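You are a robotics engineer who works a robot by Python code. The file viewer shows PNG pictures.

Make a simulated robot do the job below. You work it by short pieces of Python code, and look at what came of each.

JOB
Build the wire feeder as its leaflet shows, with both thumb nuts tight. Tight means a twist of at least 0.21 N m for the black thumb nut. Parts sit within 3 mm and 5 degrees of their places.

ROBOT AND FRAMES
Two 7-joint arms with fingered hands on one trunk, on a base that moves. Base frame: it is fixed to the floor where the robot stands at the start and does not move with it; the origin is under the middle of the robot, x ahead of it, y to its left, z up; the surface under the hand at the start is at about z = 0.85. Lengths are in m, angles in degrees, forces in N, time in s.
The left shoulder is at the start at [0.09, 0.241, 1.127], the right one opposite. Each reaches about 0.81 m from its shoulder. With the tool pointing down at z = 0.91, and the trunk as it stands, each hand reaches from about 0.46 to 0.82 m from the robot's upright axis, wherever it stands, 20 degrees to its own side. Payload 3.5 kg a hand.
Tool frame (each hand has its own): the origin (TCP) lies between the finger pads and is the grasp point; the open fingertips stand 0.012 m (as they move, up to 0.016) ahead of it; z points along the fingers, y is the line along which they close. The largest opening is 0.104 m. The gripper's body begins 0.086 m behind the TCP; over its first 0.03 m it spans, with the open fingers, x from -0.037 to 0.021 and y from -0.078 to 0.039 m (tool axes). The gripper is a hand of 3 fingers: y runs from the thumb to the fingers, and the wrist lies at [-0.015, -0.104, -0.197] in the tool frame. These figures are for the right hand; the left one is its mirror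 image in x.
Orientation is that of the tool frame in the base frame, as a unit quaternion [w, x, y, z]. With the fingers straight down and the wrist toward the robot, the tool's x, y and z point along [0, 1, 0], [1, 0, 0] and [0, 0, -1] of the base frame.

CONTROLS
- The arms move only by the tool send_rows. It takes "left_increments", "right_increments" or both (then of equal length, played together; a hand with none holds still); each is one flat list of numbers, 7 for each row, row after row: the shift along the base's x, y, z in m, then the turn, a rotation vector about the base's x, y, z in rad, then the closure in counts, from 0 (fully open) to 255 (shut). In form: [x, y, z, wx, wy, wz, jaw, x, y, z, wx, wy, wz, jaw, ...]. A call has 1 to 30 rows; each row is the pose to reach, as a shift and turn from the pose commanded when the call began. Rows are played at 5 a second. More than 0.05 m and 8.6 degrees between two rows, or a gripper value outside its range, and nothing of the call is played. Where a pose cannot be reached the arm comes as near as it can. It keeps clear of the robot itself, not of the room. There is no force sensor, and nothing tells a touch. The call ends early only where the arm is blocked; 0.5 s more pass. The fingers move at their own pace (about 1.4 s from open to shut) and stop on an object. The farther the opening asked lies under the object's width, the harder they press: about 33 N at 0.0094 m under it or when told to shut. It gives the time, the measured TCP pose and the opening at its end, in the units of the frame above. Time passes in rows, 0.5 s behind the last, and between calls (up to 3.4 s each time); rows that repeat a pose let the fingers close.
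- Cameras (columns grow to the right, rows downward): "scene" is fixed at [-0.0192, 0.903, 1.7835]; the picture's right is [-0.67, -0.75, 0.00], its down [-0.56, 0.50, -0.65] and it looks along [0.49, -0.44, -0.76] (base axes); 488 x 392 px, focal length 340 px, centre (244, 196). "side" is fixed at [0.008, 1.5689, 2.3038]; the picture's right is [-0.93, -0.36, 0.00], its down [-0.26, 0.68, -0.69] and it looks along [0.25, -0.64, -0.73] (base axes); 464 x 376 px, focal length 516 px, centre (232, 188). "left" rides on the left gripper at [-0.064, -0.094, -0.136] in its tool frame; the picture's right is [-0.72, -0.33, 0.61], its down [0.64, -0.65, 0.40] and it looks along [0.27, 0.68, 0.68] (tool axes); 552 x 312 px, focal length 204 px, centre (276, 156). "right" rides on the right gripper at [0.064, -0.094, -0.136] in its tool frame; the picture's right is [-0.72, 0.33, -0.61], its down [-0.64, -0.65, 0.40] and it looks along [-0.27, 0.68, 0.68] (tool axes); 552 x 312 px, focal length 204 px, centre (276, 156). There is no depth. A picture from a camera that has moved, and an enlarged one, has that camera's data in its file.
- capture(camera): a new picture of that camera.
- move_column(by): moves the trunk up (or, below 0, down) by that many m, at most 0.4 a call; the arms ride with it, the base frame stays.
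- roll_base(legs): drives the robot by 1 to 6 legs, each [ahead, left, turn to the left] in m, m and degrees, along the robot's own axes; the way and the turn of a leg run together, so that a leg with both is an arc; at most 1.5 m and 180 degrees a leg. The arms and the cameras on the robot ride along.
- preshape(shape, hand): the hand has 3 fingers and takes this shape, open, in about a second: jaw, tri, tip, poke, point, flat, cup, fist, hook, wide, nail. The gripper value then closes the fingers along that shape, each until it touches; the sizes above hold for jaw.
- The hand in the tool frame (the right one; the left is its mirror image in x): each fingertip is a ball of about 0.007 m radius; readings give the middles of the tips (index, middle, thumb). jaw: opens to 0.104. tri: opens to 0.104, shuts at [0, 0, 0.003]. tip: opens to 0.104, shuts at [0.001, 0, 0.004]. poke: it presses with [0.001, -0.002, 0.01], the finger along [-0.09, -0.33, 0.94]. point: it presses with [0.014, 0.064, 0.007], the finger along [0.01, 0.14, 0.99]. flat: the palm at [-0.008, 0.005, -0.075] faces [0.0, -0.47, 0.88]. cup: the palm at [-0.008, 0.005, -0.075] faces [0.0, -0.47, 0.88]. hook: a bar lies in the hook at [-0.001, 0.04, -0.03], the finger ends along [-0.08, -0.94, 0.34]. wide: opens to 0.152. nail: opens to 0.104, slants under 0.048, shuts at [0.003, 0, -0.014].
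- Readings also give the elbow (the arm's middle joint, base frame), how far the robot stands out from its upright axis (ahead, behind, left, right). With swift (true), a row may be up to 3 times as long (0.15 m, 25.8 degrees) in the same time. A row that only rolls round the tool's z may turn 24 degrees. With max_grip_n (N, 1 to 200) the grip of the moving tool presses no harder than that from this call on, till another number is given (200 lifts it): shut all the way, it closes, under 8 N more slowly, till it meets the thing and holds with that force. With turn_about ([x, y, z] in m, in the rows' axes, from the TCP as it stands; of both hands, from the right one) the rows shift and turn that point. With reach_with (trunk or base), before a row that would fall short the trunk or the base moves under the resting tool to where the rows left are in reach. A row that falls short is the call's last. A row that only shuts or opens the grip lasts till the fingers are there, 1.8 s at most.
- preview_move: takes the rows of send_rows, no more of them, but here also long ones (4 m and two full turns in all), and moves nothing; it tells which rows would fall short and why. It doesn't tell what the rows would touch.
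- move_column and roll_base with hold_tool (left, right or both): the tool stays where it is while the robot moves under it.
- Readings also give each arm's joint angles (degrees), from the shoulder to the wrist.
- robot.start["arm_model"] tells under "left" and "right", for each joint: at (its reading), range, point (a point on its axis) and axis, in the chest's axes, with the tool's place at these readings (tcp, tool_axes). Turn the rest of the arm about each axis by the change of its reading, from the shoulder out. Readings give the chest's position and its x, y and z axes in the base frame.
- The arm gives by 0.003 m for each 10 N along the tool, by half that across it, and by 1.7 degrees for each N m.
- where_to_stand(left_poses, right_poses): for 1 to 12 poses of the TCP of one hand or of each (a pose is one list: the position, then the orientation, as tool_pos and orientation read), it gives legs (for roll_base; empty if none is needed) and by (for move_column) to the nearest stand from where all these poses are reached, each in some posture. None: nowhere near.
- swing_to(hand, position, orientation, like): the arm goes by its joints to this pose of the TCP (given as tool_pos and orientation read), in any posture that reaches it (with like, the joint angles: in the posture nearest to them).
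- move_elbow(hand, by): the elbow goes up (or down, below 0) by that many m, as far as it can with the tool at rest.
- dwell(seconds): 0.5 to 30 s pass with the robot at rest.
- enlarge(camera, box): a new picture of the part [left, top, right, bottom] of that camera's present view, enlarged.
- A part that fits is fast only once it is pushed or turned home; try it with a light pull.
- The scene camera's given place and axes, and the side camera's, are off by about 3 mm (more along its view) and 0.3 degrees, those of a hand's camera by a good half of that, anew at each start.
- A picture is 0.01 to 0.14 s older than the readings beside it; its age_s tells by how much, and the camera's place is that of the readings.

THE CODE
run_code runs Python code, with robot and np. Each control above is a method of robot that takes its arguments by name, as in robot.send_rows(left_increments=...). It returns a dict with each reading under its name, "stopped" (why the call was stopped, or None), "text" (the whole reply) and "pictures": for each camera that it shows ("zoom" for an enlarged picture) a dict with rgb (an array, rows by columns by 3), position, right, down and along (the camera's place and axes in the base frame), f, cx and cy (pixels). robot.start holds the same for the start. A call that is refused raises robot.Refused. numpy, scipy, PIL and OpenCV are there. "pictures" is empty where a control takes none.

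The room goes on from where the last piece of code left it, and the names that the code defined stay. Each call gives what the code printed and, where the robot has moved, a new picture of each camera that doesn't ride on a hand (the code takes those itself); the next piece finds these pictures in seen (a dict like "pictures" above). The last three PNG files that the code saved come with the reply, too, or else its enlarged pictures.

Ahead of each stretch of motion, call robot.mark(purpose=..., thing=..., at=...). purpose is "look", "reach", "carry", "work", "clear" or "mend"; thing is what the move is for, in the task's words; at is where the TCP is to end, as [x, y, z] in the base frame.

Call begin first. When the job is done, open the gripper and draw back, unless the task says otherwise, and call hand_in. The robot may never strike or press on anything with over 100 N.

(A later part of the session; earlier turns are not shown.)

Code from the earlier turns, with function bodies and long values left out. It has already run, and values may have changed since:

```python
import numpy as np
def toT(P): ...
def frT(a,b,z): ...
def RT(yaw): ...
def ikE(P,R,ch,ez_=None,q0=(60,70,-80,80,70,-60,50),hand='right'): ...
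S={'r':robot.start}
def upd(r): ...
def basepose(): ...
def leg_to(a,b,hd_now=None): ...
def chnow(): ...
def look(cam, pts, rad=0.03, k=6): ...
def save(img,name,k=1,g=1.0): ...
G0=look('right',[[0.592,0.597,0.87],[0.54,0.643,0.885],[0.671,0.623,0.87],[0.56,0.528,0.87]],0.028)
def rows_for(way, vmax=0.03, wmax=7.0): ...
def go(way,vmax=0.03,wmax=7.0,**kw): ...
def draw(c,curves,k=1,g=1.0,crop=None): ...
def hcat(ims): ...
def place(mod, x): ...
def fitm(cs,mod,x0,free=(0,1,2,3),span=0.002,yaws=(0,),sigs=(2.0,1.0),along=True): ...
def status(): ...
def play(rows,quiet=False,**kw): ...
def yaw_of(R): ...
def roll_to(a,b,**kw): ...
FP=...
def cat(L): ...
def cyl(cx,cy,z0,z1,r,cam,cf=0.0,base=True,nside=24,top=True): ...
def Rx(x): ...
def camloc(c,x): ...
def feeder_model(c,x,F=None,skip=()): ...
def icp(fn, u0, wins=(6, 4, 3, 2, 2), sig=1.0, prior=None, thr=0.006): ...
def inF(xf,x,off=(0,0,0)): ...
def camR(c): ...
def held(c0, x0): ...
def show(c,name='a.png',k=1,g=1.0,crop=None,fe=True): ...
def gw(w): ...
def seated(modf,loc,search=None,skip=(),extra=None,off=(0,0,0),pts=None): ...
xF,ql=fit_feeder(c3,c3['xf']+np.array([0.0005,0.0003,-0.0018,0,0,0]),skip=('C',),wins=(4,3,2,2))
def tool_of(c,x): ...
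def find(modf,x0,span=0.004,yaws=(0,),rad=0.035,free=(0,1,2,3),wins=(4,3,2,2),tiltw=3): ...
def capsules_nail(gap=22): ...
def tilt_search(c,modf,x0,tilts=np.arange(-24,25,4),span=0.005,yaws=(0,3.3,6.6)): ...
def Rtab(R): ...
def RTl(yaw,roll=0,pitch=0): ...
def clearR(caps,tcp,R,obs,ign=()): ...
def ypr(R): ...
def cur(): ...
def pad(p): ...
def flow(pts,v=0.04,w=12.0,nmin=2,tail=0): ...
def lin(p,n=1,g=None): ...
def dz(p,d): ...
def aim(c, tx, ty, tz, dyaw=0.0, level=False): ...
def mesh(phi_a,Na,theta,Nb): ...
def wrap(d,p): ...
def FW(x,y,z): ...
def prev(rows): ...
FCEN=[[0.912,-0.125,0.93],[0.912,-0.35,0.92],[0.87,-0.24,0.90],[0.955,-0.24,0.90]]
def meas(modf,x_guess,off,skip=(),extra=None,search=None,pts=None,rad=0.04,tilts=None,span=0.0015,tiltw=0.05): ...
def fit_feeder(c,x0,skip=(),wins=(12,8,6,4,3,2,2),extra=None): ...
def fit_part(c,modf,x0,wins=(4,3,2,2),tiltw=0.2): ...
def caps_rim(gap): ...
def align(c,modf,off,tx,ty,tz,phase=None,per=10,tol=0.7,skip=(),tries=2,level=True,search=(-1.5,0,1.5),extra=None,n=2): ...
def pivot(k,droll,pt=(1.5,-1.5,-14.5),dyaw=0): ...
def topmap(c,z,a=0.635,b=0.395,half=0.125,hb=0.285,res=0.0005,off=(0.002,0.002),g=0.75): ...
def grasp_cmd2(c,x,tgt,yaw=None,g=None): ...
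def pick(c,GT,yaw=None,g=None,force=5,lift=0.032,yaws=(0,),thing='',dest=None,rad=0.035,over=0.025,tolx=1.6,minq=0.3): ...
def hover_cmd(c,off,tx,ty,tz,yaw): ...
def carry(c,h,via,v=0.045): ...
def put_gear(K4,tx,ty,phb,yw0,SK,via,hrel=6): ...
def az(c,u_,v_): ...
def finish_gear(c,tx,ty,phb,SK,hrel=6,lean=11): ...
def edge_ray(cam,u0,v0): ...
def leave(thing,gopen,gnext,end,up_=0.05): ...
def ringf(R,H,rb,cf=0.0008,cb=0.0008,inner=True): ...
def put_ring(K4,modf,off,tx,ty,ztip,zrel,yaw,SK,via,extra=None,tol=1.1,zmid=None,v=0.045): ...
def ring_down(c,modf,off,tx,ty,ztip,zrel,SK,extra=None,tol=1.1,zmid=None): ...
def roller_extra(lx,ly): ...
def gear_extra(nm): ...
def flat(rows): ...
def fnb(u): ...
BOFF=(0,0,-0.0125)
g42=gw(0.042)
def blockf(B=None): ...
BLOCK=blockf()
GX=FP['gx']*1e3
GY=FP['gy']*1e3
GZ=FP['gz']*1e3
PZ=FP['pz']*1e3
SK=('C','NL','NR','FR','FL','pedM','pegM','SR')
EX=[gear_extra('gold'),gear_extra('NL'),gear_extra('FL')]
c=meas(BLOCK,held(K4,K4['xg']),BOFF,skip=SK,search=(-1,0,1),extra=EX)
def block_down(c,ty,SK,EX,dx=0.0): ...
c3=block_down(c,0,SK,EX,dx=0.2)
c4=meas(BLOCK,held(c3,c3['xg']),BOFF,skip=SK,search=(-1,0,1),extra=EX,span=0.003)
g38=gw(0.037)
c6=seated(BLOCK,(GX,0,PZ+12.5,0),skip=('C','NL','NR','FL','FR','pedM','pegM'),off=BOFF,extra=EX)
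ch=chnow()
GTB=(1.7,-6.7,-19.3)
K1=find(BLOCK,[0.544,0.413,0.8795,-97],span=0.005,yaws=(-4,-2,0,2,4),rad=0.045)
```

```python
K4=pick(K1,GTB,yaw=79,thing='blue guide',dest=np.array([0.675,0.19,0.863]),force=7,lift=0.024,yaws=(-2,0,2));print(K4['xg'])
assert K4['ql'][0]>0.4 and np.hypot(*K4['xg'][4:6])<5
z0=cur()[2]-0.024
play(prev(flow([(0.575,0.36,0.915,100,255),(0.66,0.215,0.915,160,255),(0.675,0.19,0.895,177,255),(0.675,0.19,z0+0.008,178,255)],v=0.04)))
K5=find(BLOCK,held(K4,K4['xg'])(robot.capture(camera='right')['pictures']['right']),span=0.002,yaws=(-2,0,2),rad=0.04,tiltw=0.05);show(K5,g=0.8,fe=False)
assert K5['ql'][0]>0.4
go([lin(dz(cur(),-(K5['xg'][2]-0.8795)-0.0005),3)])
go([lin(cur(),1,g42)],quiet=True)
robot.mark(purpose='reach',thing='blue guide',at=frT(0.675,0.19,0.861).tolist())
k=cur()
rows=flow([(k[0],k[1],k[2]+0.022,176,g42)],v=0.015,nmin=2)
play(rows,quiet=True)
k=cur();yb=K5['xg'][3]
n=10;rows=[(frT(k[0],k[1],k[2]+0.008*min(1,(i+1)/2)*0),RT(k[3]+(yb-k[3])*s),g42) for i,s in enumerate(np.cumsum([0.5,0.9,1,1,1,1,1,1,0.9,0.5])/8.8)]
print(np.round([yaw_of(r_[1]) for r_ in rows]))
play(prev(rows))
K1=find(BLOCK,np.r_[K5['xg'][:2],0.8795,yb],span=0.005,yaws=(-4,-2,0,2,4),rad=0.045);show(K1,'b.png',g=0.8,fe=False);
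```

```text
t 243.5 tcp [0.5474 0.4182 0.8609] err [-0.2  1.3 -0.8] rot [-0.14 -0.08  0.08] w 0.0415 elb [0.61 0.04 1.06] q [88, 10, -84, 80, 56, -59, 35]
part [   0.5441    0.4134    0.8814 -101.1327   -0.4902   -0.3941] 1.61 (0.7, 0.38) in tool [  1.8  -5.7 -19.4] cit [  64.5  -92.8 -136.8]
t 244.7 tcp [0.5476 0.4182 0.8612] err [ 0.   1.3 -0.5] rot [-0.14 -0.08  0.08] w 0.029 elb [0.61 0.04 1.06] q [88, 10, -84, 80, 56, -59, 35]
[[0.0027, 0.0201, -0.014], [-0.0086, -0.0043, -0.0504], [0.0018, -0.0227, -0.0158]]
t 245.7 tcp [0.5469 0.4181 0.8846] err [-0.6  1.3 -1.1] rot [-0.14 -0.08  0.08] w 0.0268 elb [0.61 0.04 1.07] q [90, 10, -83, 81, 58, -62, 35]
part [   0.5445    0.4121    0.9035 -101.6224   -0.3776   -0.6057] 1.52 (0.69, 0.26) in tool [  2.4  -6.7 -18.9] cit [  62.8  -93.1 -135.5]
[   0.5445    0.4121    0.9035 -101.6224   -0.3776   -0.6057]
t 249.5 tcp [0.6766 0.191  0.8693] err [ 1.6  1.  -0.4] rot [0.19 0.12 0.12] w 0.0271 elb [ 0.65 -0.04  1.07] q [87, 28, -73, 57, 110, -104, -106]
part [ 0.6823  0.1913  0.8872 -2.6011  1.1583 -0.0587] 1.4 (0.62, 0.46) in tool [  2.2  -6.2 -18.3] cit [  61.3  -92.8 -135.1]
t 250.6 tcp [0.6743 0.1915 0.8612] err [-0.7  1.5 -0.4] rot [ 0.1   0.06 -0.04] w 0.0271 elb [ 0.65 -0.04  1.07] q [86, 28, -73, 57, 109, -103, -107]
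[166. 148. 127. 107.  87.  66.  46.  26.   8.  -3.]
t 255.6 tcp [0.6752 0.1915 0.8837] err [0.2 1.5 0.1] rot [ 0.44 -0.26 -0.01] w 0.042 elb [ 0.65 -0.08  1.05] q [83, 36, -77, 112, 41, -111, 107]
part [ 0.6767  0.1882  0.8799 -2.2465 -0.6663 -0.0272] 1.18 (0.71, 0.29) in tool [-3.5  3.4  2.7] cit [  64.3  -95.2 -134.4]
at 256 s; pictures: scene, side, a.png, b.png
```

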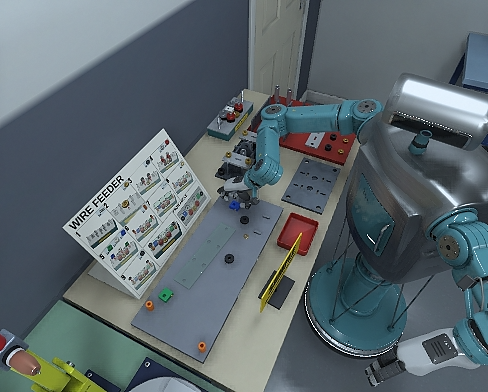

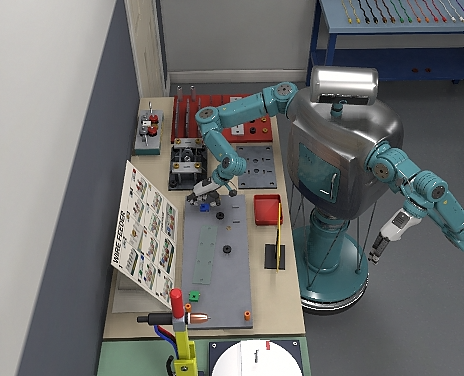

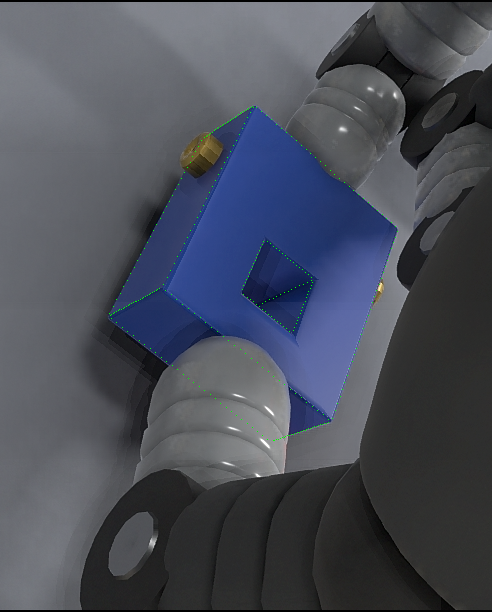

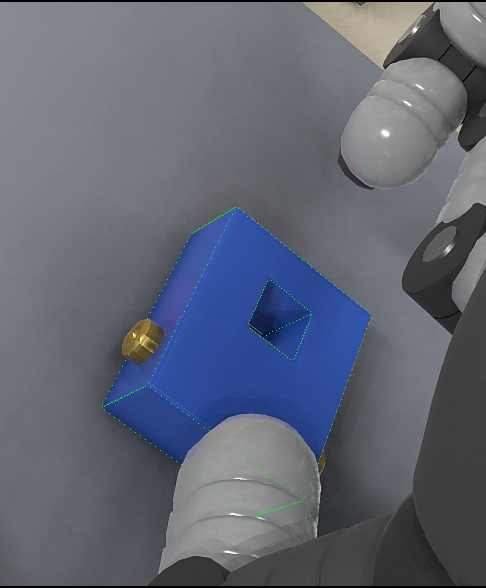

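```python
GTF=(1.7,3.3,-19.3)
K4=pick(K1,GTF,yaw=-2.2,thing='blue guide',dest=FW(GX,GY,14),force=7,lift=0.024,yaws=(-2,0,2));print(K4['xg'])
assert K4['ql'][0]>0.4 and np.hypot(*K4['xg'][4:6])<5
SK=('C','NL','NR','FR','FL','pedM','pegM','pedL','pegL','SR','pedR','pegR')
def block_extra(ty,dx=0): return lambda cam: place(BLOCK(cam-np.array([GX+dx,ty,PZ+12.5])/1e3),[(GX+dx)/1e3,ty/1e3,(PZ+12.5)/1e3,0,0,0])
EX=[gear_extra('gold'),gear_extra('NL'),gear_extra('FL')]
yw=cur()[3]-K4['xg'][3]+xF[3]
carry(K4,hover_cmd(K4,BOFF,GX,GY,GZ+18,yw),[(0.69,0.175,0.94,6,255),(0.76,0.06,1.003,8,255),(0.885,-0.13,0.998,2,255)],v=0.04)
c=meas(BLOCK,held(K4,K4['xg']),BOFF,skip=SK,search=(-1,0,1),extra=EX);show(c,g=0.8,crop=520);
```

```text
t 256.8 tcp [0.6748 0.1877 0.862 ] err [-0.1  2.9  0.4] rot [ 0.28 -0.23 -0.25] w 0.042 elb [ 0.65 -0.09  1.05] q [83, 37, -82, 112, 41, -107, 110]
part [ 0.6778  0.1888  0.8807 -2.3449 -0.5176 -0.3304] 1.4 (0.72, 0.27) in tool [  2.5   4.1 -18.8] cit [  63.   -94.4 -135.3]
t 258.4 tcp [0.6749 0.1876 0.8621] err [0.  2.8 0.5] rot [ 0.28 -0.23 -0.25] w 0.0264 elb [ 0.65 -0.09  1.05] q [83, 37, -82, 112, 41, -107, 110]
[[0.0011, 0.0202, -0.0138], [-0.0085, -0.0034, -0.0527], [0.0021, -0.0231, -0.0144]]
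t 259.4 tcp [0.6745 0.1861 0.8857] err [-0.4  1.3  0.1] rot [ 0.28 -0.23 -0.25] w 0.0265 elb [ 0.66 -0.09  1.07] q [88, 37, -83, 113, 45, -108, 110]
part [ 0.678   0.1902  0.9042 -3.2266 -0.9336  0.2165] 1.34 (0.66, 0.45) in tool [  3.3   3.5 -18.7] cit [  65.3  -93.7 -135. ]
[ 0.678   0.1902  0.9042 -3.2266 -0.9336  0.2165]
t 263.1 tcp [ 0.9217 -0.1718  0.9286] err [-0.9 -0.9 -2.6] rot [-0.03 -0.16  0.16] w 0.0261 elb [ 0.58 -0.34  1.13] q [82, 89, -71, 88, 65, -61, 44]
feeder [ 0.9105 -0.243   0.8957  0.1611 -0.0438  0.0969] (0.31, 0.28) cit [  66.5  -95.1 -134.8]
part in feeder [13.05 76.23 37.93  1.56 -1.85 -0.5 ] (0.7, 0.45) in tool [  3.12   3.63 -18.18]
at 263 s; pictures: scene, side, a.png
```

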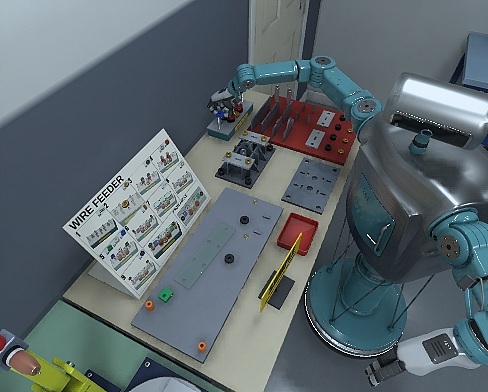

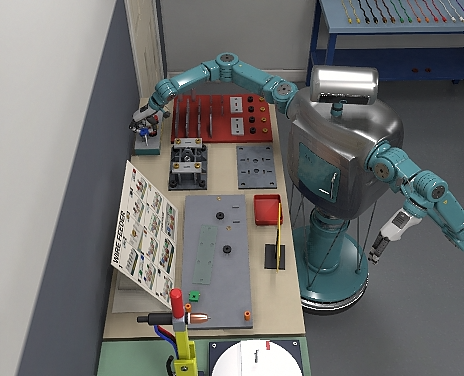

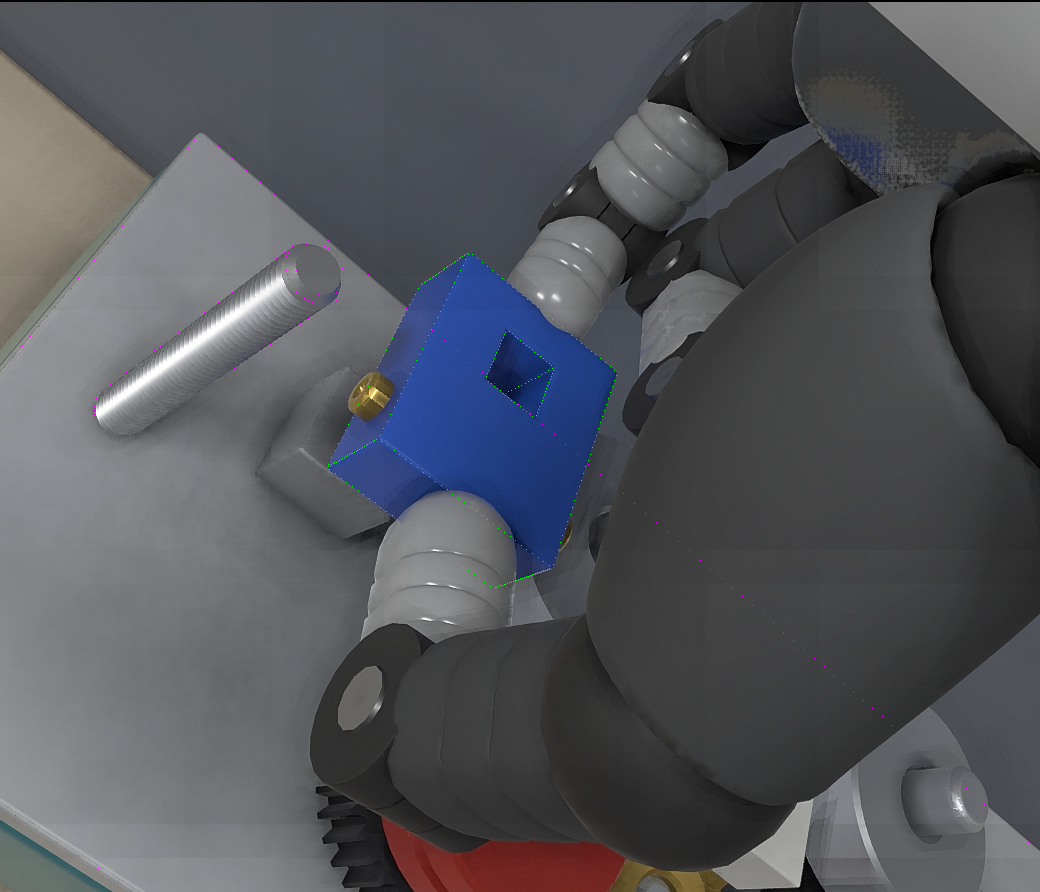

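```python
SK=('C','NL','NR','FL','pedM','pegM','pegL','SR','pedR','pegR')
c=meas(BLOCK,held(K4,K4['xg']),BOFF,skip=SK,search=(-1,0,1),extra=EX)
c3=block_down(c,GY,SK,EX,dx=0.1)
assert abs(c3['rel'][2]-(GZ-5))<1.8 and np.hypot(*c3['rel'][4:6])<3
go([lin(aim(c3,GX+0.1,GY,PZ-0.3,0),3)])
c4=meas(BLOCK,held(c3,c3['xg']),BOFF,skip=SK,search=(-1,0,1),extra=EX,span=0.003);show(c4,g=0.8,crop=300)
assert c4['rel'][2]<PZ+2.5
leave('blue guide',g38,g42,(0.875,-0.15,1.0,14),up_=0.05)
c6=seated(BLOCK,(GX,GY,PZ+12.5,0),skip=('C','NL','NR','FL','FR','pedM','pegM','pedL','pegL'),off=BOFF,extra=EX);show(c6,'b.png',g=0.8,crop=300);
```

```text
feeder [ 0.9105 -0.243   0.8957  0.1329 -0.044   0.0781] (0.32, 0.41) cit [  66.5  -95.1 -134.8]
part in feeder [12.82 76.35 38.11  1.52 -1.75 -0.26] (0.7, 0.46) in tool [  3.21   3.45 -18.38]
t 264.0 tcp [ 0.9234 -0.1687  0.9178] err [ 0.2  0.7 -2.6] rot [-0.01 -0.16  0.28] w 0.0261 elb [ 0.58 -0.34  1.12] q [81, 89, -71, 87, 66, -59, 46]
feeder [ 0.9105 -0.2435  0.896   0.2231 -0.0709  0.0278] (0.29, 0.34) cit [  64.8  -95.4 -136.2]
part in feeder [14.57 78.03 28.42  0.06 -0.18  0.2 ] (0.69, 0.47) in tool [  3.2    3.53 -18.31]
t 264.7 tcp [ 0.9214 -0.1686  0.9182] err [-0.9  1.3 -1.3] rot [-0.04  0.01  0.34] w 0.0261 elb [ 0.58 -0.34  1.13] q [81, 89, -71, 87, 66, -59, 46]
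feeder [ 0.9114 -0.2436  0.896   0.165  -0.0233  0.0791] (0.31, 0.25) cit [  64.8  -93.2 -136. ]
part in feeder [13.64 77.91 28.58  0.09 -0.17  0.2 ] (0.7, 0.49) in tool [  3.2    3.51 -18.32]
t 265.8 tcp [ 0.9223 -0.169   0.9119] err [0.1 1.3 0.8] rot [-0.15 -0.28 -0.09] w 0.026 elb [ 0.58 -0.34  1.12] q [80, 89, -72, 88, 65, -57, 48]
feeder [ 0.911  -0.2432  0.8926  0.2649  0.0398  0.08  ] (0.15, 0.53) cit [  64.4  -94.1 -135.2]
part in feeder [13.55 77.16 25.14 -0.56 -0.78  0.09] (0.69, 0.47) in tool [  3.42   3.05 -18.75]
Traceback (most recent call last):
  File "code95", line 5, in <module>
    assert abs(c3['rel'][2]-(GZ-5))<1.8 and np.hypot(*c3['rel'][4:6])<3
           ^^^^^^^^^^^^^^^^^^^^^^^^^^^^^^^^^^^^^^^^^^^^^^^^^^^^^^^^^^^^
AssertionError
at 266 s; pictures: scene, side, a.png
```

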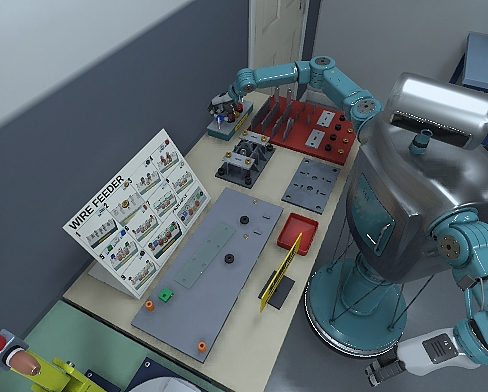

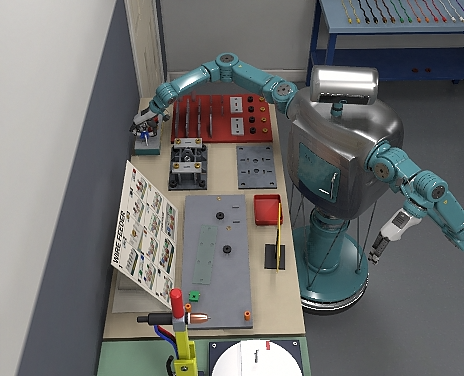

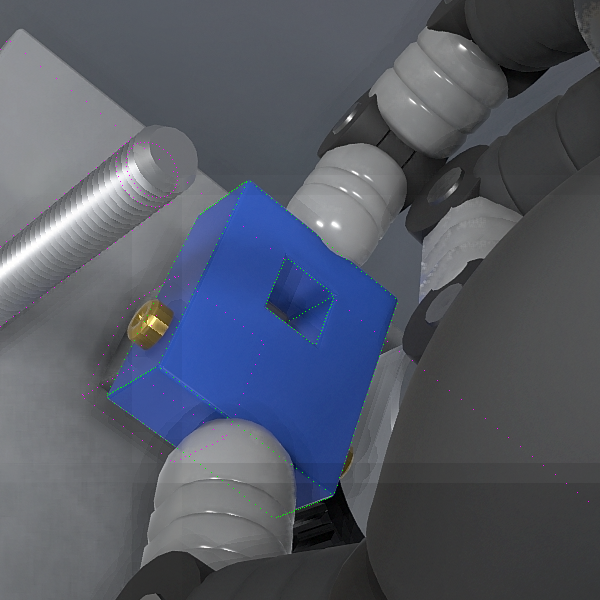

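```python
xF=np.array([0.911,-0.2428,0.896,0.2,-0.08,-0.05])
def feeder_best(c,skip,extra):
    best=None;m=feeder_model(c,xF,skip=skip)
    if extra: m=cat([m]+[e(camloc(c,xF)) for e in extra])
    for d_ in (0,-0.0018,0.0018):
        xf,s=fitm(c,m,xF+np.array([0,0,d_,0,0,0]),span=0.003,free=(0,1,2,3),sigs=(2.0,))
        xf,qf=fit_feeder(c,xf,skip=skip,wins=(8,6,4,3,2,2),extra=extra)
        if best is None or qf[0]>best[1][0]: best=(xf,qf)
    return best
def meas(modf,x_guess,off,skip=(),extra=None,search=None,pts=None,rad=0.04,tilts=None,span=0.0015,tiltw=0.05):
    t=toT(np.array(S['r']['right_tool_pos']))
    c=look('right',(pts or FCEN)+[t],rad)
    xf,qf=feeder_best(c,skip,extra)
    xg=x_guess(c)
    if search is not None:
        xg,s=fitm(c,modf(camloc(c,xg)) if callable(modf) else modf,xg,span=span,yaws=search,free=range(6))
    xg,qg=fit_part(c,modf,xg,tiltw=tiltw)
    if qg[0]<0.4 and tilts is not None:
        xg,s=tilt_search(c,modf,x_guess(c),tilts=tilts,span=0.004,yaws=(x_guess(c)[3],));xg,qg=fit_part(c,modf,xg,tiltw=0)
    rel=inF(xf,xg,off)
    print('feeder',np.round(xf,4),qf,'| part',np.round(rel,2),qg,'tool',np.round(tool_of(c,xg),1))
    c.update(xf=xf,xg=xg,rel=rel,skip=skip,modf=modf,qg=qg,qf=qf);return c
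c3=meas(BLOCK,held(c3,c3['xg']),BOFF,skip=SK,search=(-1,0,1),extra=EX);show(c3,g=0.8,crop=300)
assert abs(c3['rel'][2]-(GZ-5))<2.3 and np.hypot(*c3['rel'][4:6])<3
go([lin(aim(c3,GX+0.1,GY,PZ-0.3,0),3)])
c4=meas(BLOCK,held(c3,c3['xg']),BOFF,skip=SK,search=(-1,0,1),extra=EX,span=0.003);show(c4,g=0.8,crop=300)
assert c4['rel'][2]<PZ+2.5
leave('blue guide',g38,g42,(0.875,-0.15,1.0,14),up_=0.05)
c6=seated(BLOCK,(GX,GY,PZ+12.5,0),skip=('C','NL','NR','FL','FR','pedM','pegM','pedL','pegL'),off=BOFF,extra=EX);show(c6,'b.png',g=0.8,crop=300);
```

```text
feeder [ 0.9113 -0.2434  0.8969  0.1874 -0.0804  0.1164] (0.29, 0.43) | part [13.12 77.39 21.07 -0.48 -0.69  0.04] (0.7, 0.43) tool [  3.4   3.1 -18.8]
t 266.7 tcp [ 0.9214 -0.1679  0.9043] err [-1.2  2.3  0.6] rot [-0.21 -0.19 -0.09] w 0.0262 elb [ 0.58 -0.34  1.12] q [79, 89, -73, 87, 64, -56, 48]
feeder [ 0.912  -0.2449  0.8973  0.1813 -0.1021  0.0007] (0.28, 0.47) | part [13.17 77.8  14.38 -0.35 -0.49 -0.11] (0.74, 0.27) tool [  3.2   2.8 -18.8]
t 270.0 tcp [ 0.8753 -0.1477  0.9993] err [ 0.3  2.3 -0.7] rot [ 0.24 -0.1  -0.15] w 0.0426 elb [ 0.56 -0.36  1.14] q [86, 94, -63, 98, 74, -69, 32]
feeder [ 0.9117 -0.2442  0.896   0.2467 -0.0369 -0.1071] (0.26, 0.46)
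part in feeder [13.52 77.62 14.15 -0.31 -0.32 -0.13] (0.74, 0.24)
at 270 s; pictures: scene, side, a.png, b.png
```

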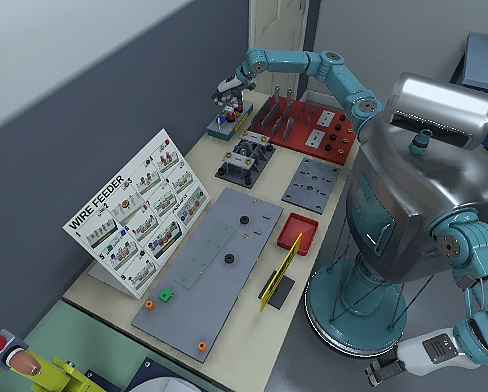

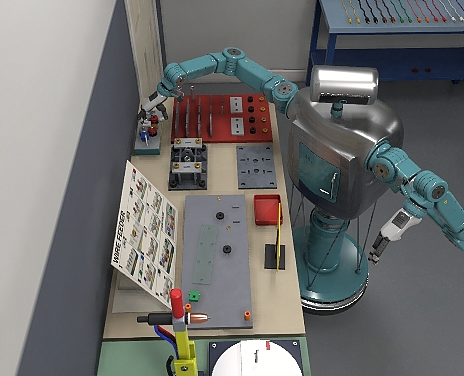

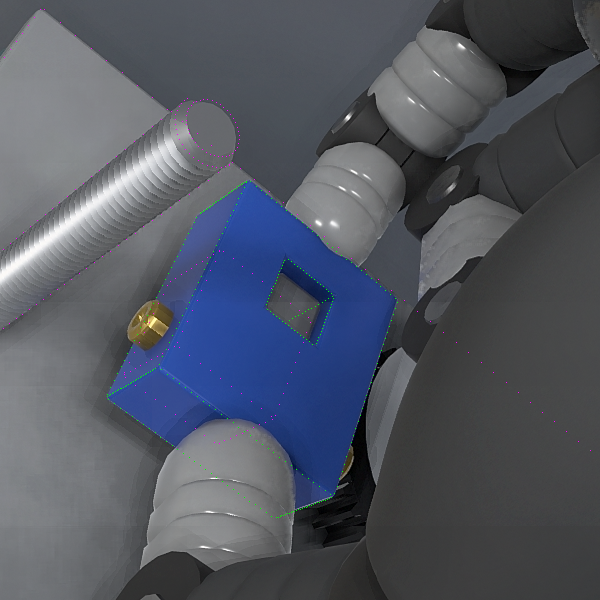

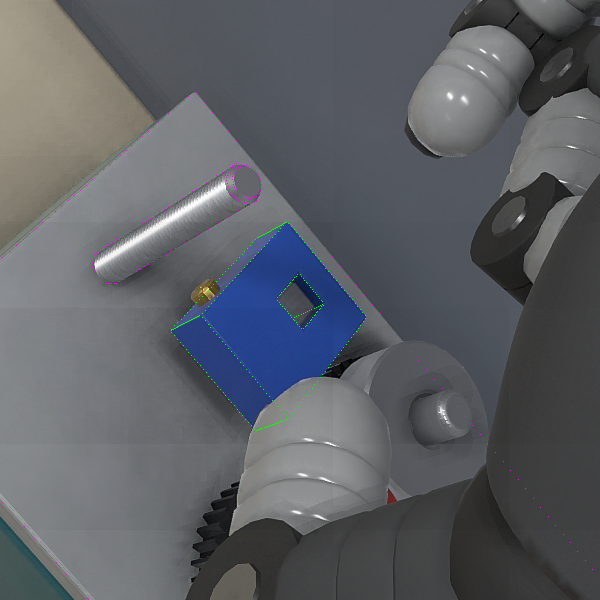

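```python
robot.mark(purpose='reach',thing='green guide',at=frT(0.702,0.564,0.861).tolist())
play(prev(flow([(0.76,0.06,1.012,45,g42),(0.68,0.27,0.995,78,g42),(0.67,0.385,0.965,90,g42)],v=0.045)))
roll_to(0.167,0.165)
play(prev(flow([(0.699,0.562,0.93,94,g42),(0.699,0.562,0.908,94,g42)],v=0.03,tail=1)))
K1=find(BLOCK,[0.7035,0.569,0.8795,83],span=0.005,yaws=(-4,-2,0,2,4),rad=0.045)
KS=look('right',[[0.72,0.612,0.885],[0.70,0.565,0.875]],0.035)
save(hcat([show(K1,g=0.8,fe=False),KS['rgb']]),'a.png')
```

```text
t 273.6 tcp [0.6708 0.3861 0.9645] err [ 0.8  1.1 -0.5] rot [0.04 0.22 0.2 ] w 0.0426 elb [0.63 0.02 1.1 ] q [94, 16, -68, 64, 79, -67, -7]
base [ 0.168  0.169 39.7  ] dh 0.1 cmd [  0.6936   0.5569   0.9651  90.     152.0192   0.       0.    ] {}
t 277.4 tcp [0.7005 0.5608 0.9081] err [ 1.5 -1.2  0.1] rot [0.04 0.23 0.09] w 0.0426 elb [0.65 0.19 1.07] q [88, 15, -68, 59, 80, -63, -16]
part [ 0.7047  0.5675  0.8799 82.1584  0.0118 -0.2134] 1.57 (0.78, 0.25) in tool [-5.   7.3 27.8] cit [  64.3  -94.2 -135.1]
at 277 s; pictures: scene, side, a.png
```

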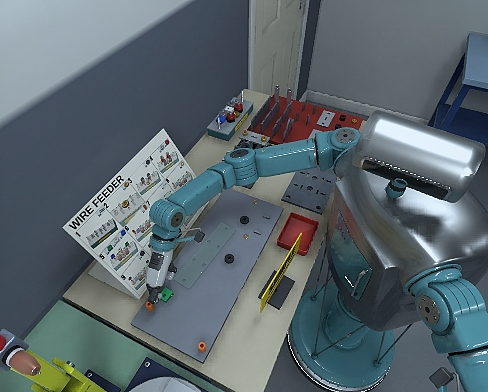

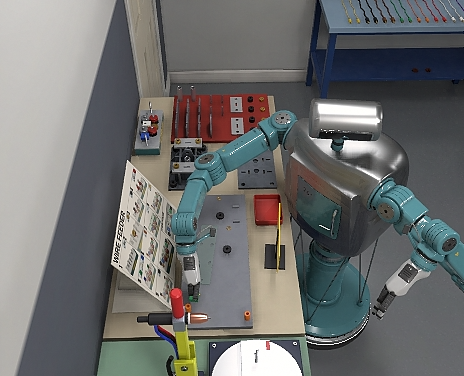

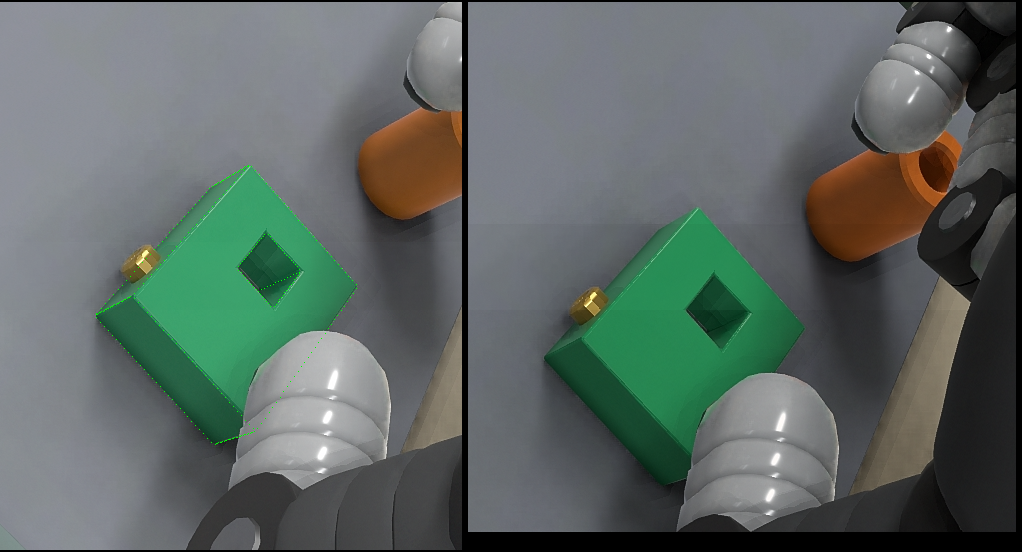

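```python
SPm=dict(R=0.0085,H=0.030,rb=0.0044)
x0=np.array([0.5385,0.642,0.897,0,0,0]);x0,s=fitm(G0,ringf(*SPm.values())(camloc(G0,x0)),x0,span=0.003,free=(0,1));print(x0,s)
def fns(u):
    H=SPm['H']+u[3]/1e3;x=np.array([x0[0]+u[0]/1e3,x0[1]+u[1]/1e3,0.867+H,0,0,0])
    return [(G0,*place(ringf(SPm['R']+u[2]/1e3,H,SPm['rb']+u[4]/1e3)(camloc(G0,x0)),x))]
u,ql=icp(fns,np.zeros(5),wins=(6,4,3,2,2));print(u,ql)
SPm=dict(R=SPm['R']+u[2]/1e3,H=SPm['H']+u[3]/1e3,rb=SPm['rb']+u[4]/1e3);print(SPm);SPC=ringf(*SPm.values())
xs1=np.array([0.721,0.611,0.867+SPm['H'],0,0,0]);xs1,s=fitm(KS,SPC(camloc(KS,xs1)),xs1,span=0.004,free=(0,1));print(xs1,s)
save(hcat([draw(G0,[fns(u)[0][1]],2,crop=20),draw(KS,[place(SPC(camloc(KS,xs1)),xs1)[0]],2,crop=20)]),'a.png')
ob=[('sp','c',xs1[0]*1e3,xs1[1]*1e3,SPm['R']*1e3,(0.867+SPm['H'])*1e3)]
cen=K1['xg'][:3]+Rx(K1['xg'])@np.array([-0.005,0,0])
for yw in (82,88,94,100):
    o=[]
    for sh in (0,3,5,7):
        tcp=cen*1e3-Rtab(RT(yw))@np.array([1.7-sh,-1.7,-19.3]);o.append((sh,clearR(capsules_nail(42),tcp,RT(yw),ob)[0],clearR(caps_rim(28),tcp,RT(yw),ob)[0]))
    print(yw,o)
```

```text
[0.5371 0.6404 0.897  0.     0.     0.    ] 1.4073787143772052
[ 0.349   0.4839  0.5106 -0.7905 -0.0109] (0.97, 0.25)
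{'R': np.float64(0.009010604258914144), 'H': np.float64(0.02920945419564073), 'rb': np.float64(0.0043890563078262616)}
[0.7222 0.6105 0.8962 0.     0.     0.    ] 1.0946048813206926
82 [(0, -7.4, -7.2), (3, -4.4, -4.4), (5, -2.4, -2.5), (7, -0.4, -0.6)]
88 [(0, -2.3, -2.3), (3, 0.7, 0.6), (5, 1.9, 2.6), (7, 2.8, 4.5)]
94 [(0, 0.1, 2.7), (3, 1.5, 5.7), (5, 2.7, 7.1), (7, 4.0, 8.3)]
100 [(0, 0.6, 5.0), (3, 2.8, 6.9), (5, 4.3, 8.3), (7, 5.9, 9.8)]
at 277 s; pictures: a.png
```

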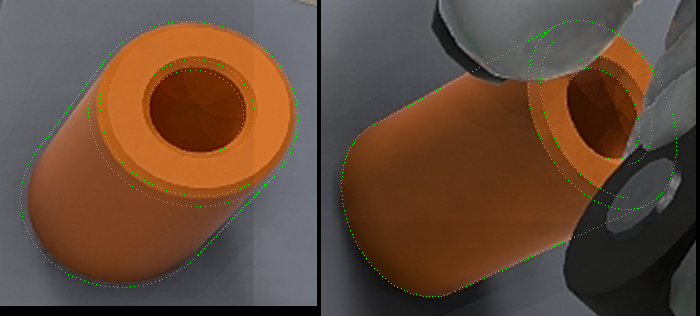

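```python
K4=pick(K1,(-5.3,3.2,-19.3),yaw=94,g=gw(0.041),thing='green guide',dest=FW(GX,-GY,14),force=7,lift=0.04,yaws=(-2,0,2),over=0.04);print(K4['xg'])
if K4['ql'][0]<0.45:
    K4=find(BLOCK,K4['xg'],span=0.003,yaws=np.arange(-4,16,2),tiltw=0.05);show(K4,g=0.8,fe=False)
H2=look('scene',[[0.71,0.59,0.89]],0.05);save(H2,'b.png',1.5)
```

```text
t 278.9 tcp [0.7003 0.5662 0.8602] err [ 1.8  0.1 -0.7] rot [-0.08  0.24  0.09] w 0.0423 elb [0.64 0.2  1.05] q [84, 13, -68, 55, 78, -59, -20]
part [ 0.7049  0.5669  0.8804 82.1609  0.1836 -0.3884] 1.53 (0.72, 0.27) in tool [ -4.2   1.5 -19.7] cit [  63.7  -94.4 -136. ]
t 280.5 tcp [0.6984 0.5636 0.8615] err [ 0.9 -0.6  0.1] rot [-0.08  0.24  0.2 ] w 0.0285 elb [0.64 0.19 1.05] q [84, 14, -68, 56, 78, -59, -19]
[[0.0018, 0.0201, -0.0134], [-0.0091, -0.0037, -0.05], [0.0024, -0.0234, -0.0154]]
t 281.9 tcp [0.6988 0.5637 0.9012] err [ 1.4 -0.5 -0.2] rot [0.04 0.23 0.06] w 0.0272 elb [0.65 0.19 1.07] q [88, 15, -69, 58, 80, -62, -16]
part [ 0.705   0.5669  0.9194 86.9348  1.7779 -0.5908] 1.34 (0.63, 0.27) in tool [ -5.6   2.8 -18.4] cit [  63.4  -93.5 -135.3]
[ 0.705   0.5669  0.9194 86.9348  1.7779 -0.5908]
at 282 s; pictures: scene, side, a.png, b.png
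```

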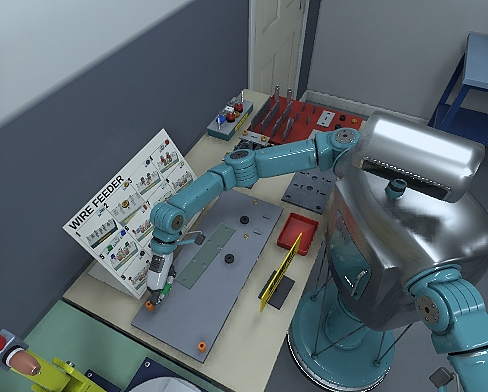

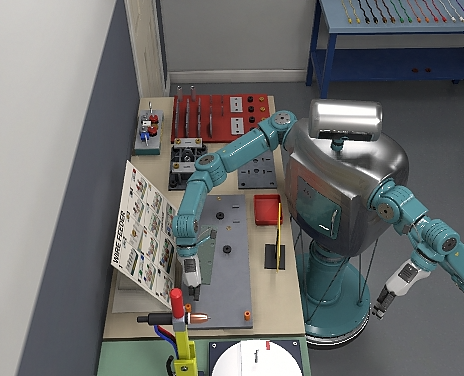

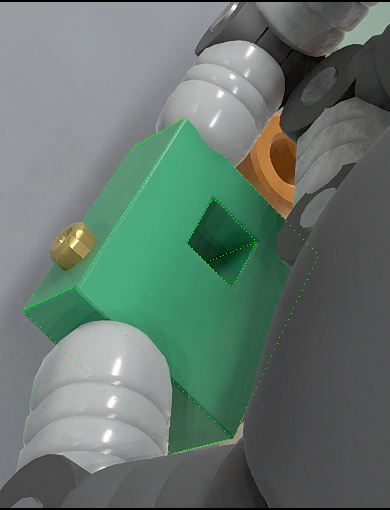

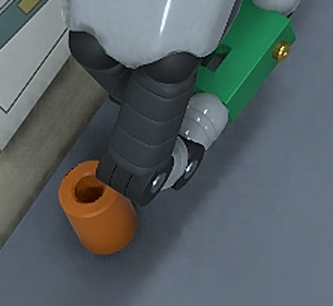

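```python
SK=('C','NL','NR','FL','pedM','pegM','pegR','pedL','pegL')
EX=[gear_extra('gold'),gear_extra('NR'),block_extra(0),block_extra(GY)]
yw=cur()[3]-K4['xg'][3]+xF[3];hh=hover_cmd(K4,BOFF,GX,-GY,GZ+20,yw)
print(ikE(frT(*hh[:3]),RT(yw),chnow(),1.12,q0=(85,100,-80,50,80,-55,10)))
carry(K4,hh,[(0.695,0.52,0.96,86,255),(0.72,0.12,1.005,45,255),(0.86,-0.23,1.0,12,255)],v=0.045)
c=meas(BLOCK,held(K4,K4['xg']),BOFF,skip=SK,search=(-2,-1,0,1,2),extra=EX,tilts=np.arange(-9,10,3));show(c,g=0.8,crop=480);
```

```text
(array([112.4683,  93.7147, -95.2011,  25.3022, 107.7829, -62.6317, -41.4859]), np.float64(6.835476394671586e-06), array([ 0.5893, -0.184 ,  1.1263]))
t 287.8 tcp [ 0.9219 -0.3146  0.9349] err [ 0.7  0.4 -0.5] rot [ 0.23 -0.11  0.08] w 0.0265 elb [ 0.59 -0.18  1.13] q [90, 93, -80, 24, 116, -61, -43]
feeder [ 0.912  -0.2428  0.896   0.1975 -0.1334 -0.0069] (0.36, 0.58) | part [ 13.56 -77.63  43.22  -0.42  -1.78  -0.5 ] (0.66, 0.33) tool [ -5.8   4.1 -18.5]
at 288 s; pictures: scene, side, a.png
```

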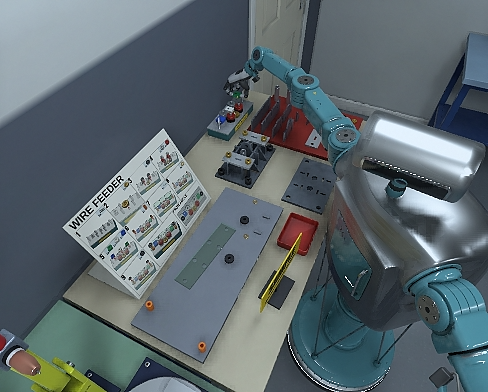

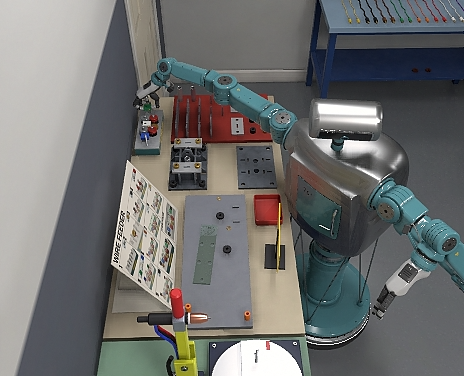

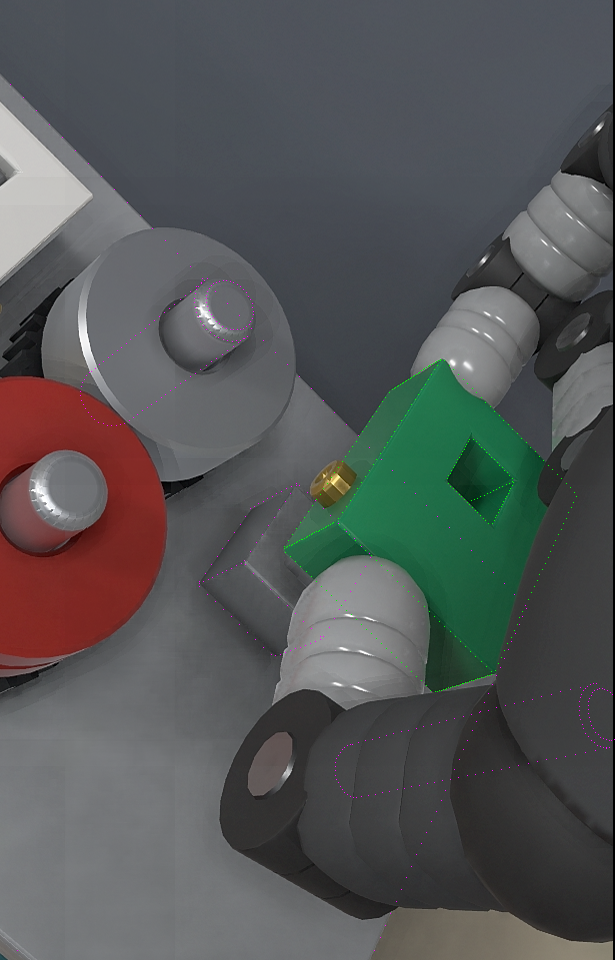

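```python
def tops(cam): return cat([cyl(sx*FP['px'],sy*FP['py'],0.0285,FP['ph'],FP['pr'],cam,FP['cf'],base=False,nside=10) for sx in (1,-1) for sy in (1,-1)])
SK=('C','NL','NR','FL','FR','pedM','pegM','pegR','pedL','pegL','SR')
EX=[gear_extra('gold'),gear_extra('NR'),block_extra(0),block_extra(GY),tops]
c=meas(BLOCK,held(K4,K4['xg']),BOFF,skip=SK,search=(-2,-1,0,1,2),extra=EX)
t=aim(c,GX,-GY-2,PZ,0.4,level=True)
tx_=robot.preview_move(right_increments=flat(rows_for([lin(t,3)])))['text'];print(tx_[:200])
assert 'every row' in tx_
c3=block_down(c,-GY,SK,EX,dx=0.1)
assert abs(c3['rel'][2]-(GZ-5))<2.3 and np.hypot(*c3['rel'][4:6])<3
go([lin(aim(c3,GX+0.1,-GY,PZ-0.3,0),3)])
c4=meas(BLOCK,held(c3,c3['xg']),BOFF,skip=SK,search=(-1,0,1),extra=EX,span=0.003);show(c4,g=0.8,crop=300)
assert c4['rel'][2]<PZ+2.5
leave('green guide',g38,g38,(0.865,-0.27,1.0,12),up_=0.05)
c6=seated(BLOCK,(GX,-GY,PZ+12.5,0),skip=SK+('pedR',),off=BOFF,extra=EX);show(c6,'b.png',g=0.8,crop=300);
```

```text
feeder [ 0.912  -0.2429  0.8959  0.3138  0.1313 -0.0114] (0.37, 0.7) | part [ 13.4  -77.32  43.68  -0.55  -2.04  -0.44] (0.67, 0.28) tool [ -5.8   4.1 -18.5]
right hand would fall short: row 2, 3 (row 2: the arm is stretched; short by 0.007 m and 1.0 degrees; no clear posture reaches the last pose from here; it does with the base -0.071 m ahead and -0.071 
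Traceback (most recent call last):
  File "code101", line 8, in <module>
    assert 'every row' in tx_
           ^^^^^^^^^^^^^^^^^^
AssertionError
at 288 s; pictures: scene, side, 1777_zoom.png, 1778_zoom.png, 1779_zoom.png
```

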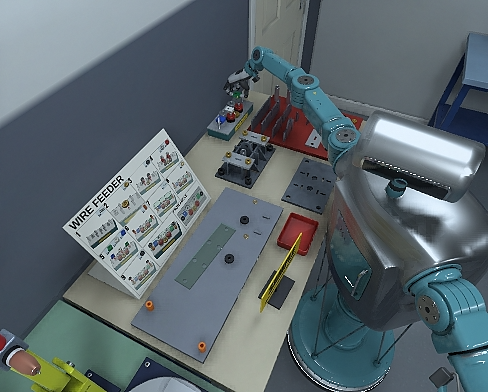

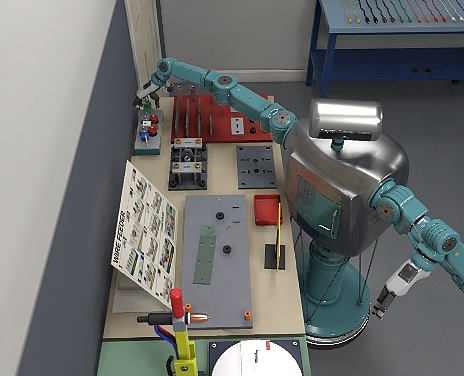

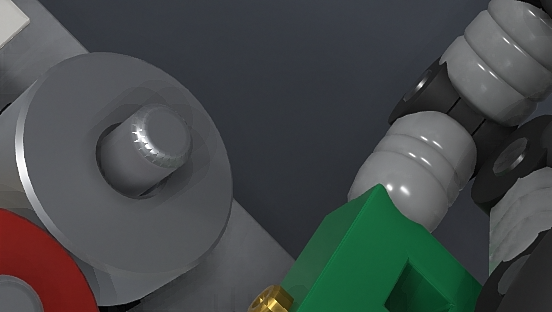

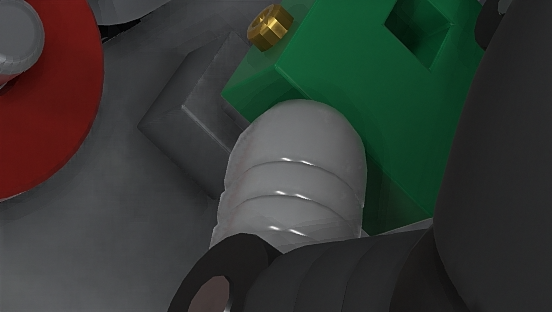

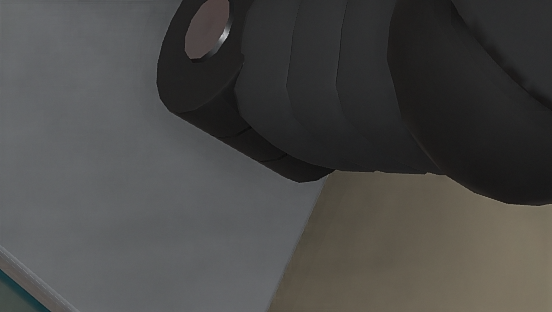

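```python
def roll_hold(a,b):
    p0=np.array(S['r']['right_tool_pos'])
    r=upd(robot.roll_base(legs=[leg_to(a,b)],hold_tool='right'))
    print('base',np.round(basepose(),3),'tool moved',np.round(1000*toT(np.array(r['right_tool_pos'])-p0),1),{k:v for k,v in r.items() if k not in robot.start and k!='pictures' and 'allow a turn' not in k})
    if r.get('stopped'): raise RuntimeError('stopped')
    status()
save(np.zeros((8,8,3),np.uint8),'a.png')
roll_hold(0.169,0.128)
c=meas(BLOCK,held(K4,K4['xg']),BOFF,skip=SK,search=(-2,-1,0,1,2),extra=EX)
t=aim(c,GX,-GY-2,PZ,0.4,level=True)
tx_=robot.preview_move(right_increments=flat(rows_for([lin(t,3)])))['text'];print(tx_[:60])
assert 'every row' in tx_
c3=block_down(c,-GY,SK,EX,dx=0.1)
assert abs(c3['rel'][2]-(GZ-5))<2.3 and np.hypot(*c3['rel'][4:6])<3
go([lin(aim(c3,GX+0.1,-GY,PZ-0.3,0),3)])
c4=meas(BLOCK,held(c3,c3['xg']),BOFF,skip=SK,search=(-1,0,1),extra=EX,span=0.003);show(c4,g=0.8,crop=300)
assert c4['rel'][2]<PZ+2.5
leave('green guide',g38,g38,(0.865,-0.27,1.0,12),up_=0.05)
c6=seated(BLOCK,(GX,-GY,PZ+12.5,0),skip=SK+('pedR',),off=BOFF,extra=EX);show(c6,'b.png',g=0.8,crop=300);
```

```text
base [ 0.163  0.132 39.7  ] tool moved [-0.4 -0.3 -0.2] {}
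t 289.7 tcp [ 0.9214 -0.3149  0.9347] err [ 0.3  0.1 -0.7] rot [ 0.23 -0.11  0.08] w 0.0265 elb [ 0.56 -0.25  1.14] q [86, 102, -82, 49, 112, -53, -26]
feeder [ 0.9122 -0.2428  0.8957  0.3484  0.3418 -0.2501] (0.39, 0.64) | part [ 12.91 -77.63  44.05  -0.61  -2.44   0.02] (0.67, 0.27) tool [ -5.8   4.2 -18.5]
every row is in reach
right fingertips at the last pose, as 
t 290.7 tcp [ 0.9216 -0.3156  0.9173] err [-0.3 -1.  -1.8] rot [ 0.32 -0.21 -0.03] w 0.0265 elb [ 0.56 -0.25  1.14] q [88, 100, -87, 44, 120, -52, -31]
feeder [ 0.9117 -0.2427  0.8947  0.2825  0.383  -0.0918] (0.39, 0.57) | part [ 13.58 -77.95  27.48   0.03  -0.09  -0.25] (0.65, 0.47) tool [ -5.8   4.3 -18.4]
t 292.0 tcp [ 0.9208 -0.314   0.911 ] err [-1.   0.1 -0.9] rot [ 0.06  0.14 -0.15] w 0.026 elb [ 0.57 -0.25  1.13] q [88, 100, -89, 44, 121, -52, -32]
feeder [ 0.9116 -0.2422  0.8948  0.3417  0.3247 -0.2441] (0.4, 0.55) | part [ 13.15 -77.95  20.34   0.64  -4.02  -0.85] (0.63, 0.26) tool [ -5.5   3.7 -18.9]
Traceback (most recent call last):
  File "code102", line 15, in <module>
    assert abs(c3['rel'][2]-(GZ-5))<2.3 and np.hypot(*c3['rel'][4:6])<3
           ^^^^^^^^^^^^^^^^^^^^^^^^^^^^^^^^^^^^^^^^^^^^^^^^^^^^^^^^^^^^
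AssertionError
at 292 s; pictures: scene, side, a.png
```

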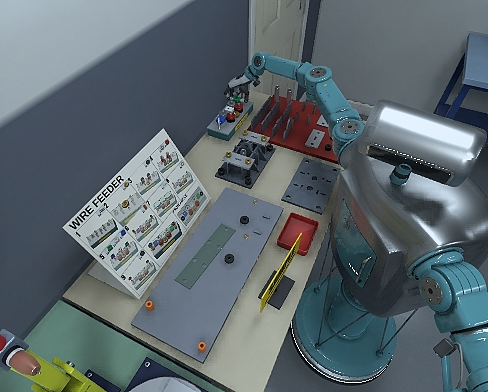

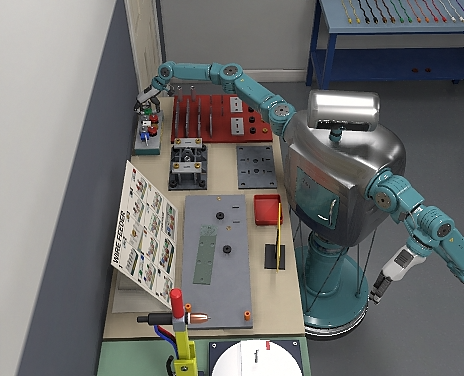

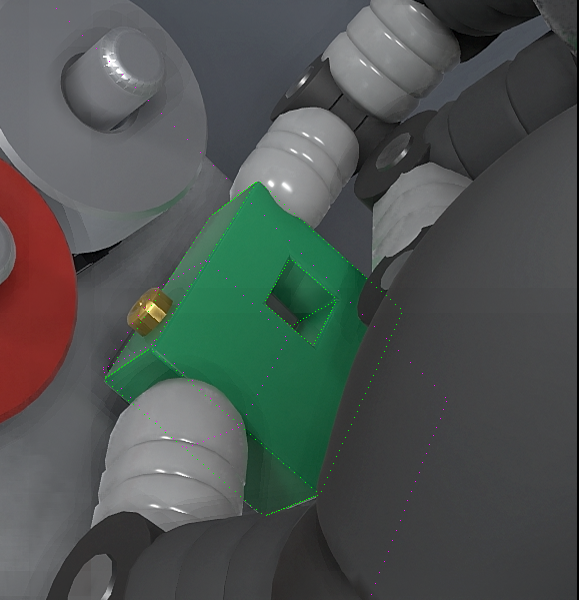

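```python
go([lin(aim(c3,GX,-GY-0.1,PZ-0.2,-0.4,level=True),4)])
c4=meas(BLOCK,held(c3,c3['xg']),BOFF,skip=SK,search=(-1,0,1),extra=EX,span=0.003);show(c4,g=0.8,crop=300)
assert c4['rel'][2]<PZ+2.5 and c4['qg'][0]>0.4
leave('green guide',g38,g38,(0.865,-0.27,1.0,12),up_=0.05)
c6=seated(BLOCK,(GX,-GY,PZ+12.5,0),skip=SK+('pedR',),off=BOFF,extra=EX);show(c6,'b.png',g=0.8,crop=300);
```

```text
t 293.3 tcp [ 0.9209 -0.3143  0.9051] err [-1.2 -1.  -0.7] rot [-0.19  0.02  0.18] w 0.026 elb [ 0.57 -0.24  1.13] q [90, 96, -92, 36, 129, -55, -37]
feeder [ 0.9125 -0.2425  0.896   0.3407  0.4637 -0.1852] (0.38, 0.58) | part [ 13.05 -77.79  14.58   0.64  -0.59  -0.06] (0.59, 0.29) tool [ -5.5   3.8 -18.8]
t 296.6 tcp [ 0.8645 -0.27    0.9989] err [-0.5 -0.  -1.1] rot [ 0.31 -0.19  0.06] w 0.0371 elb [ 0.49 -0.28  1.16] q [88, 116, -72, 76, 102, -60, -12]
feeder [ 0.912  -0.2437  0.8957  0.4323  0.412  -0.0092] (0.5, 0.5)
part in feeder [ 14.27 -78.59  13.     0.38  -1.06  -1.06] (0.53, 0.27)
at 297 s; pictures: scene, side, a.png, b.png
```

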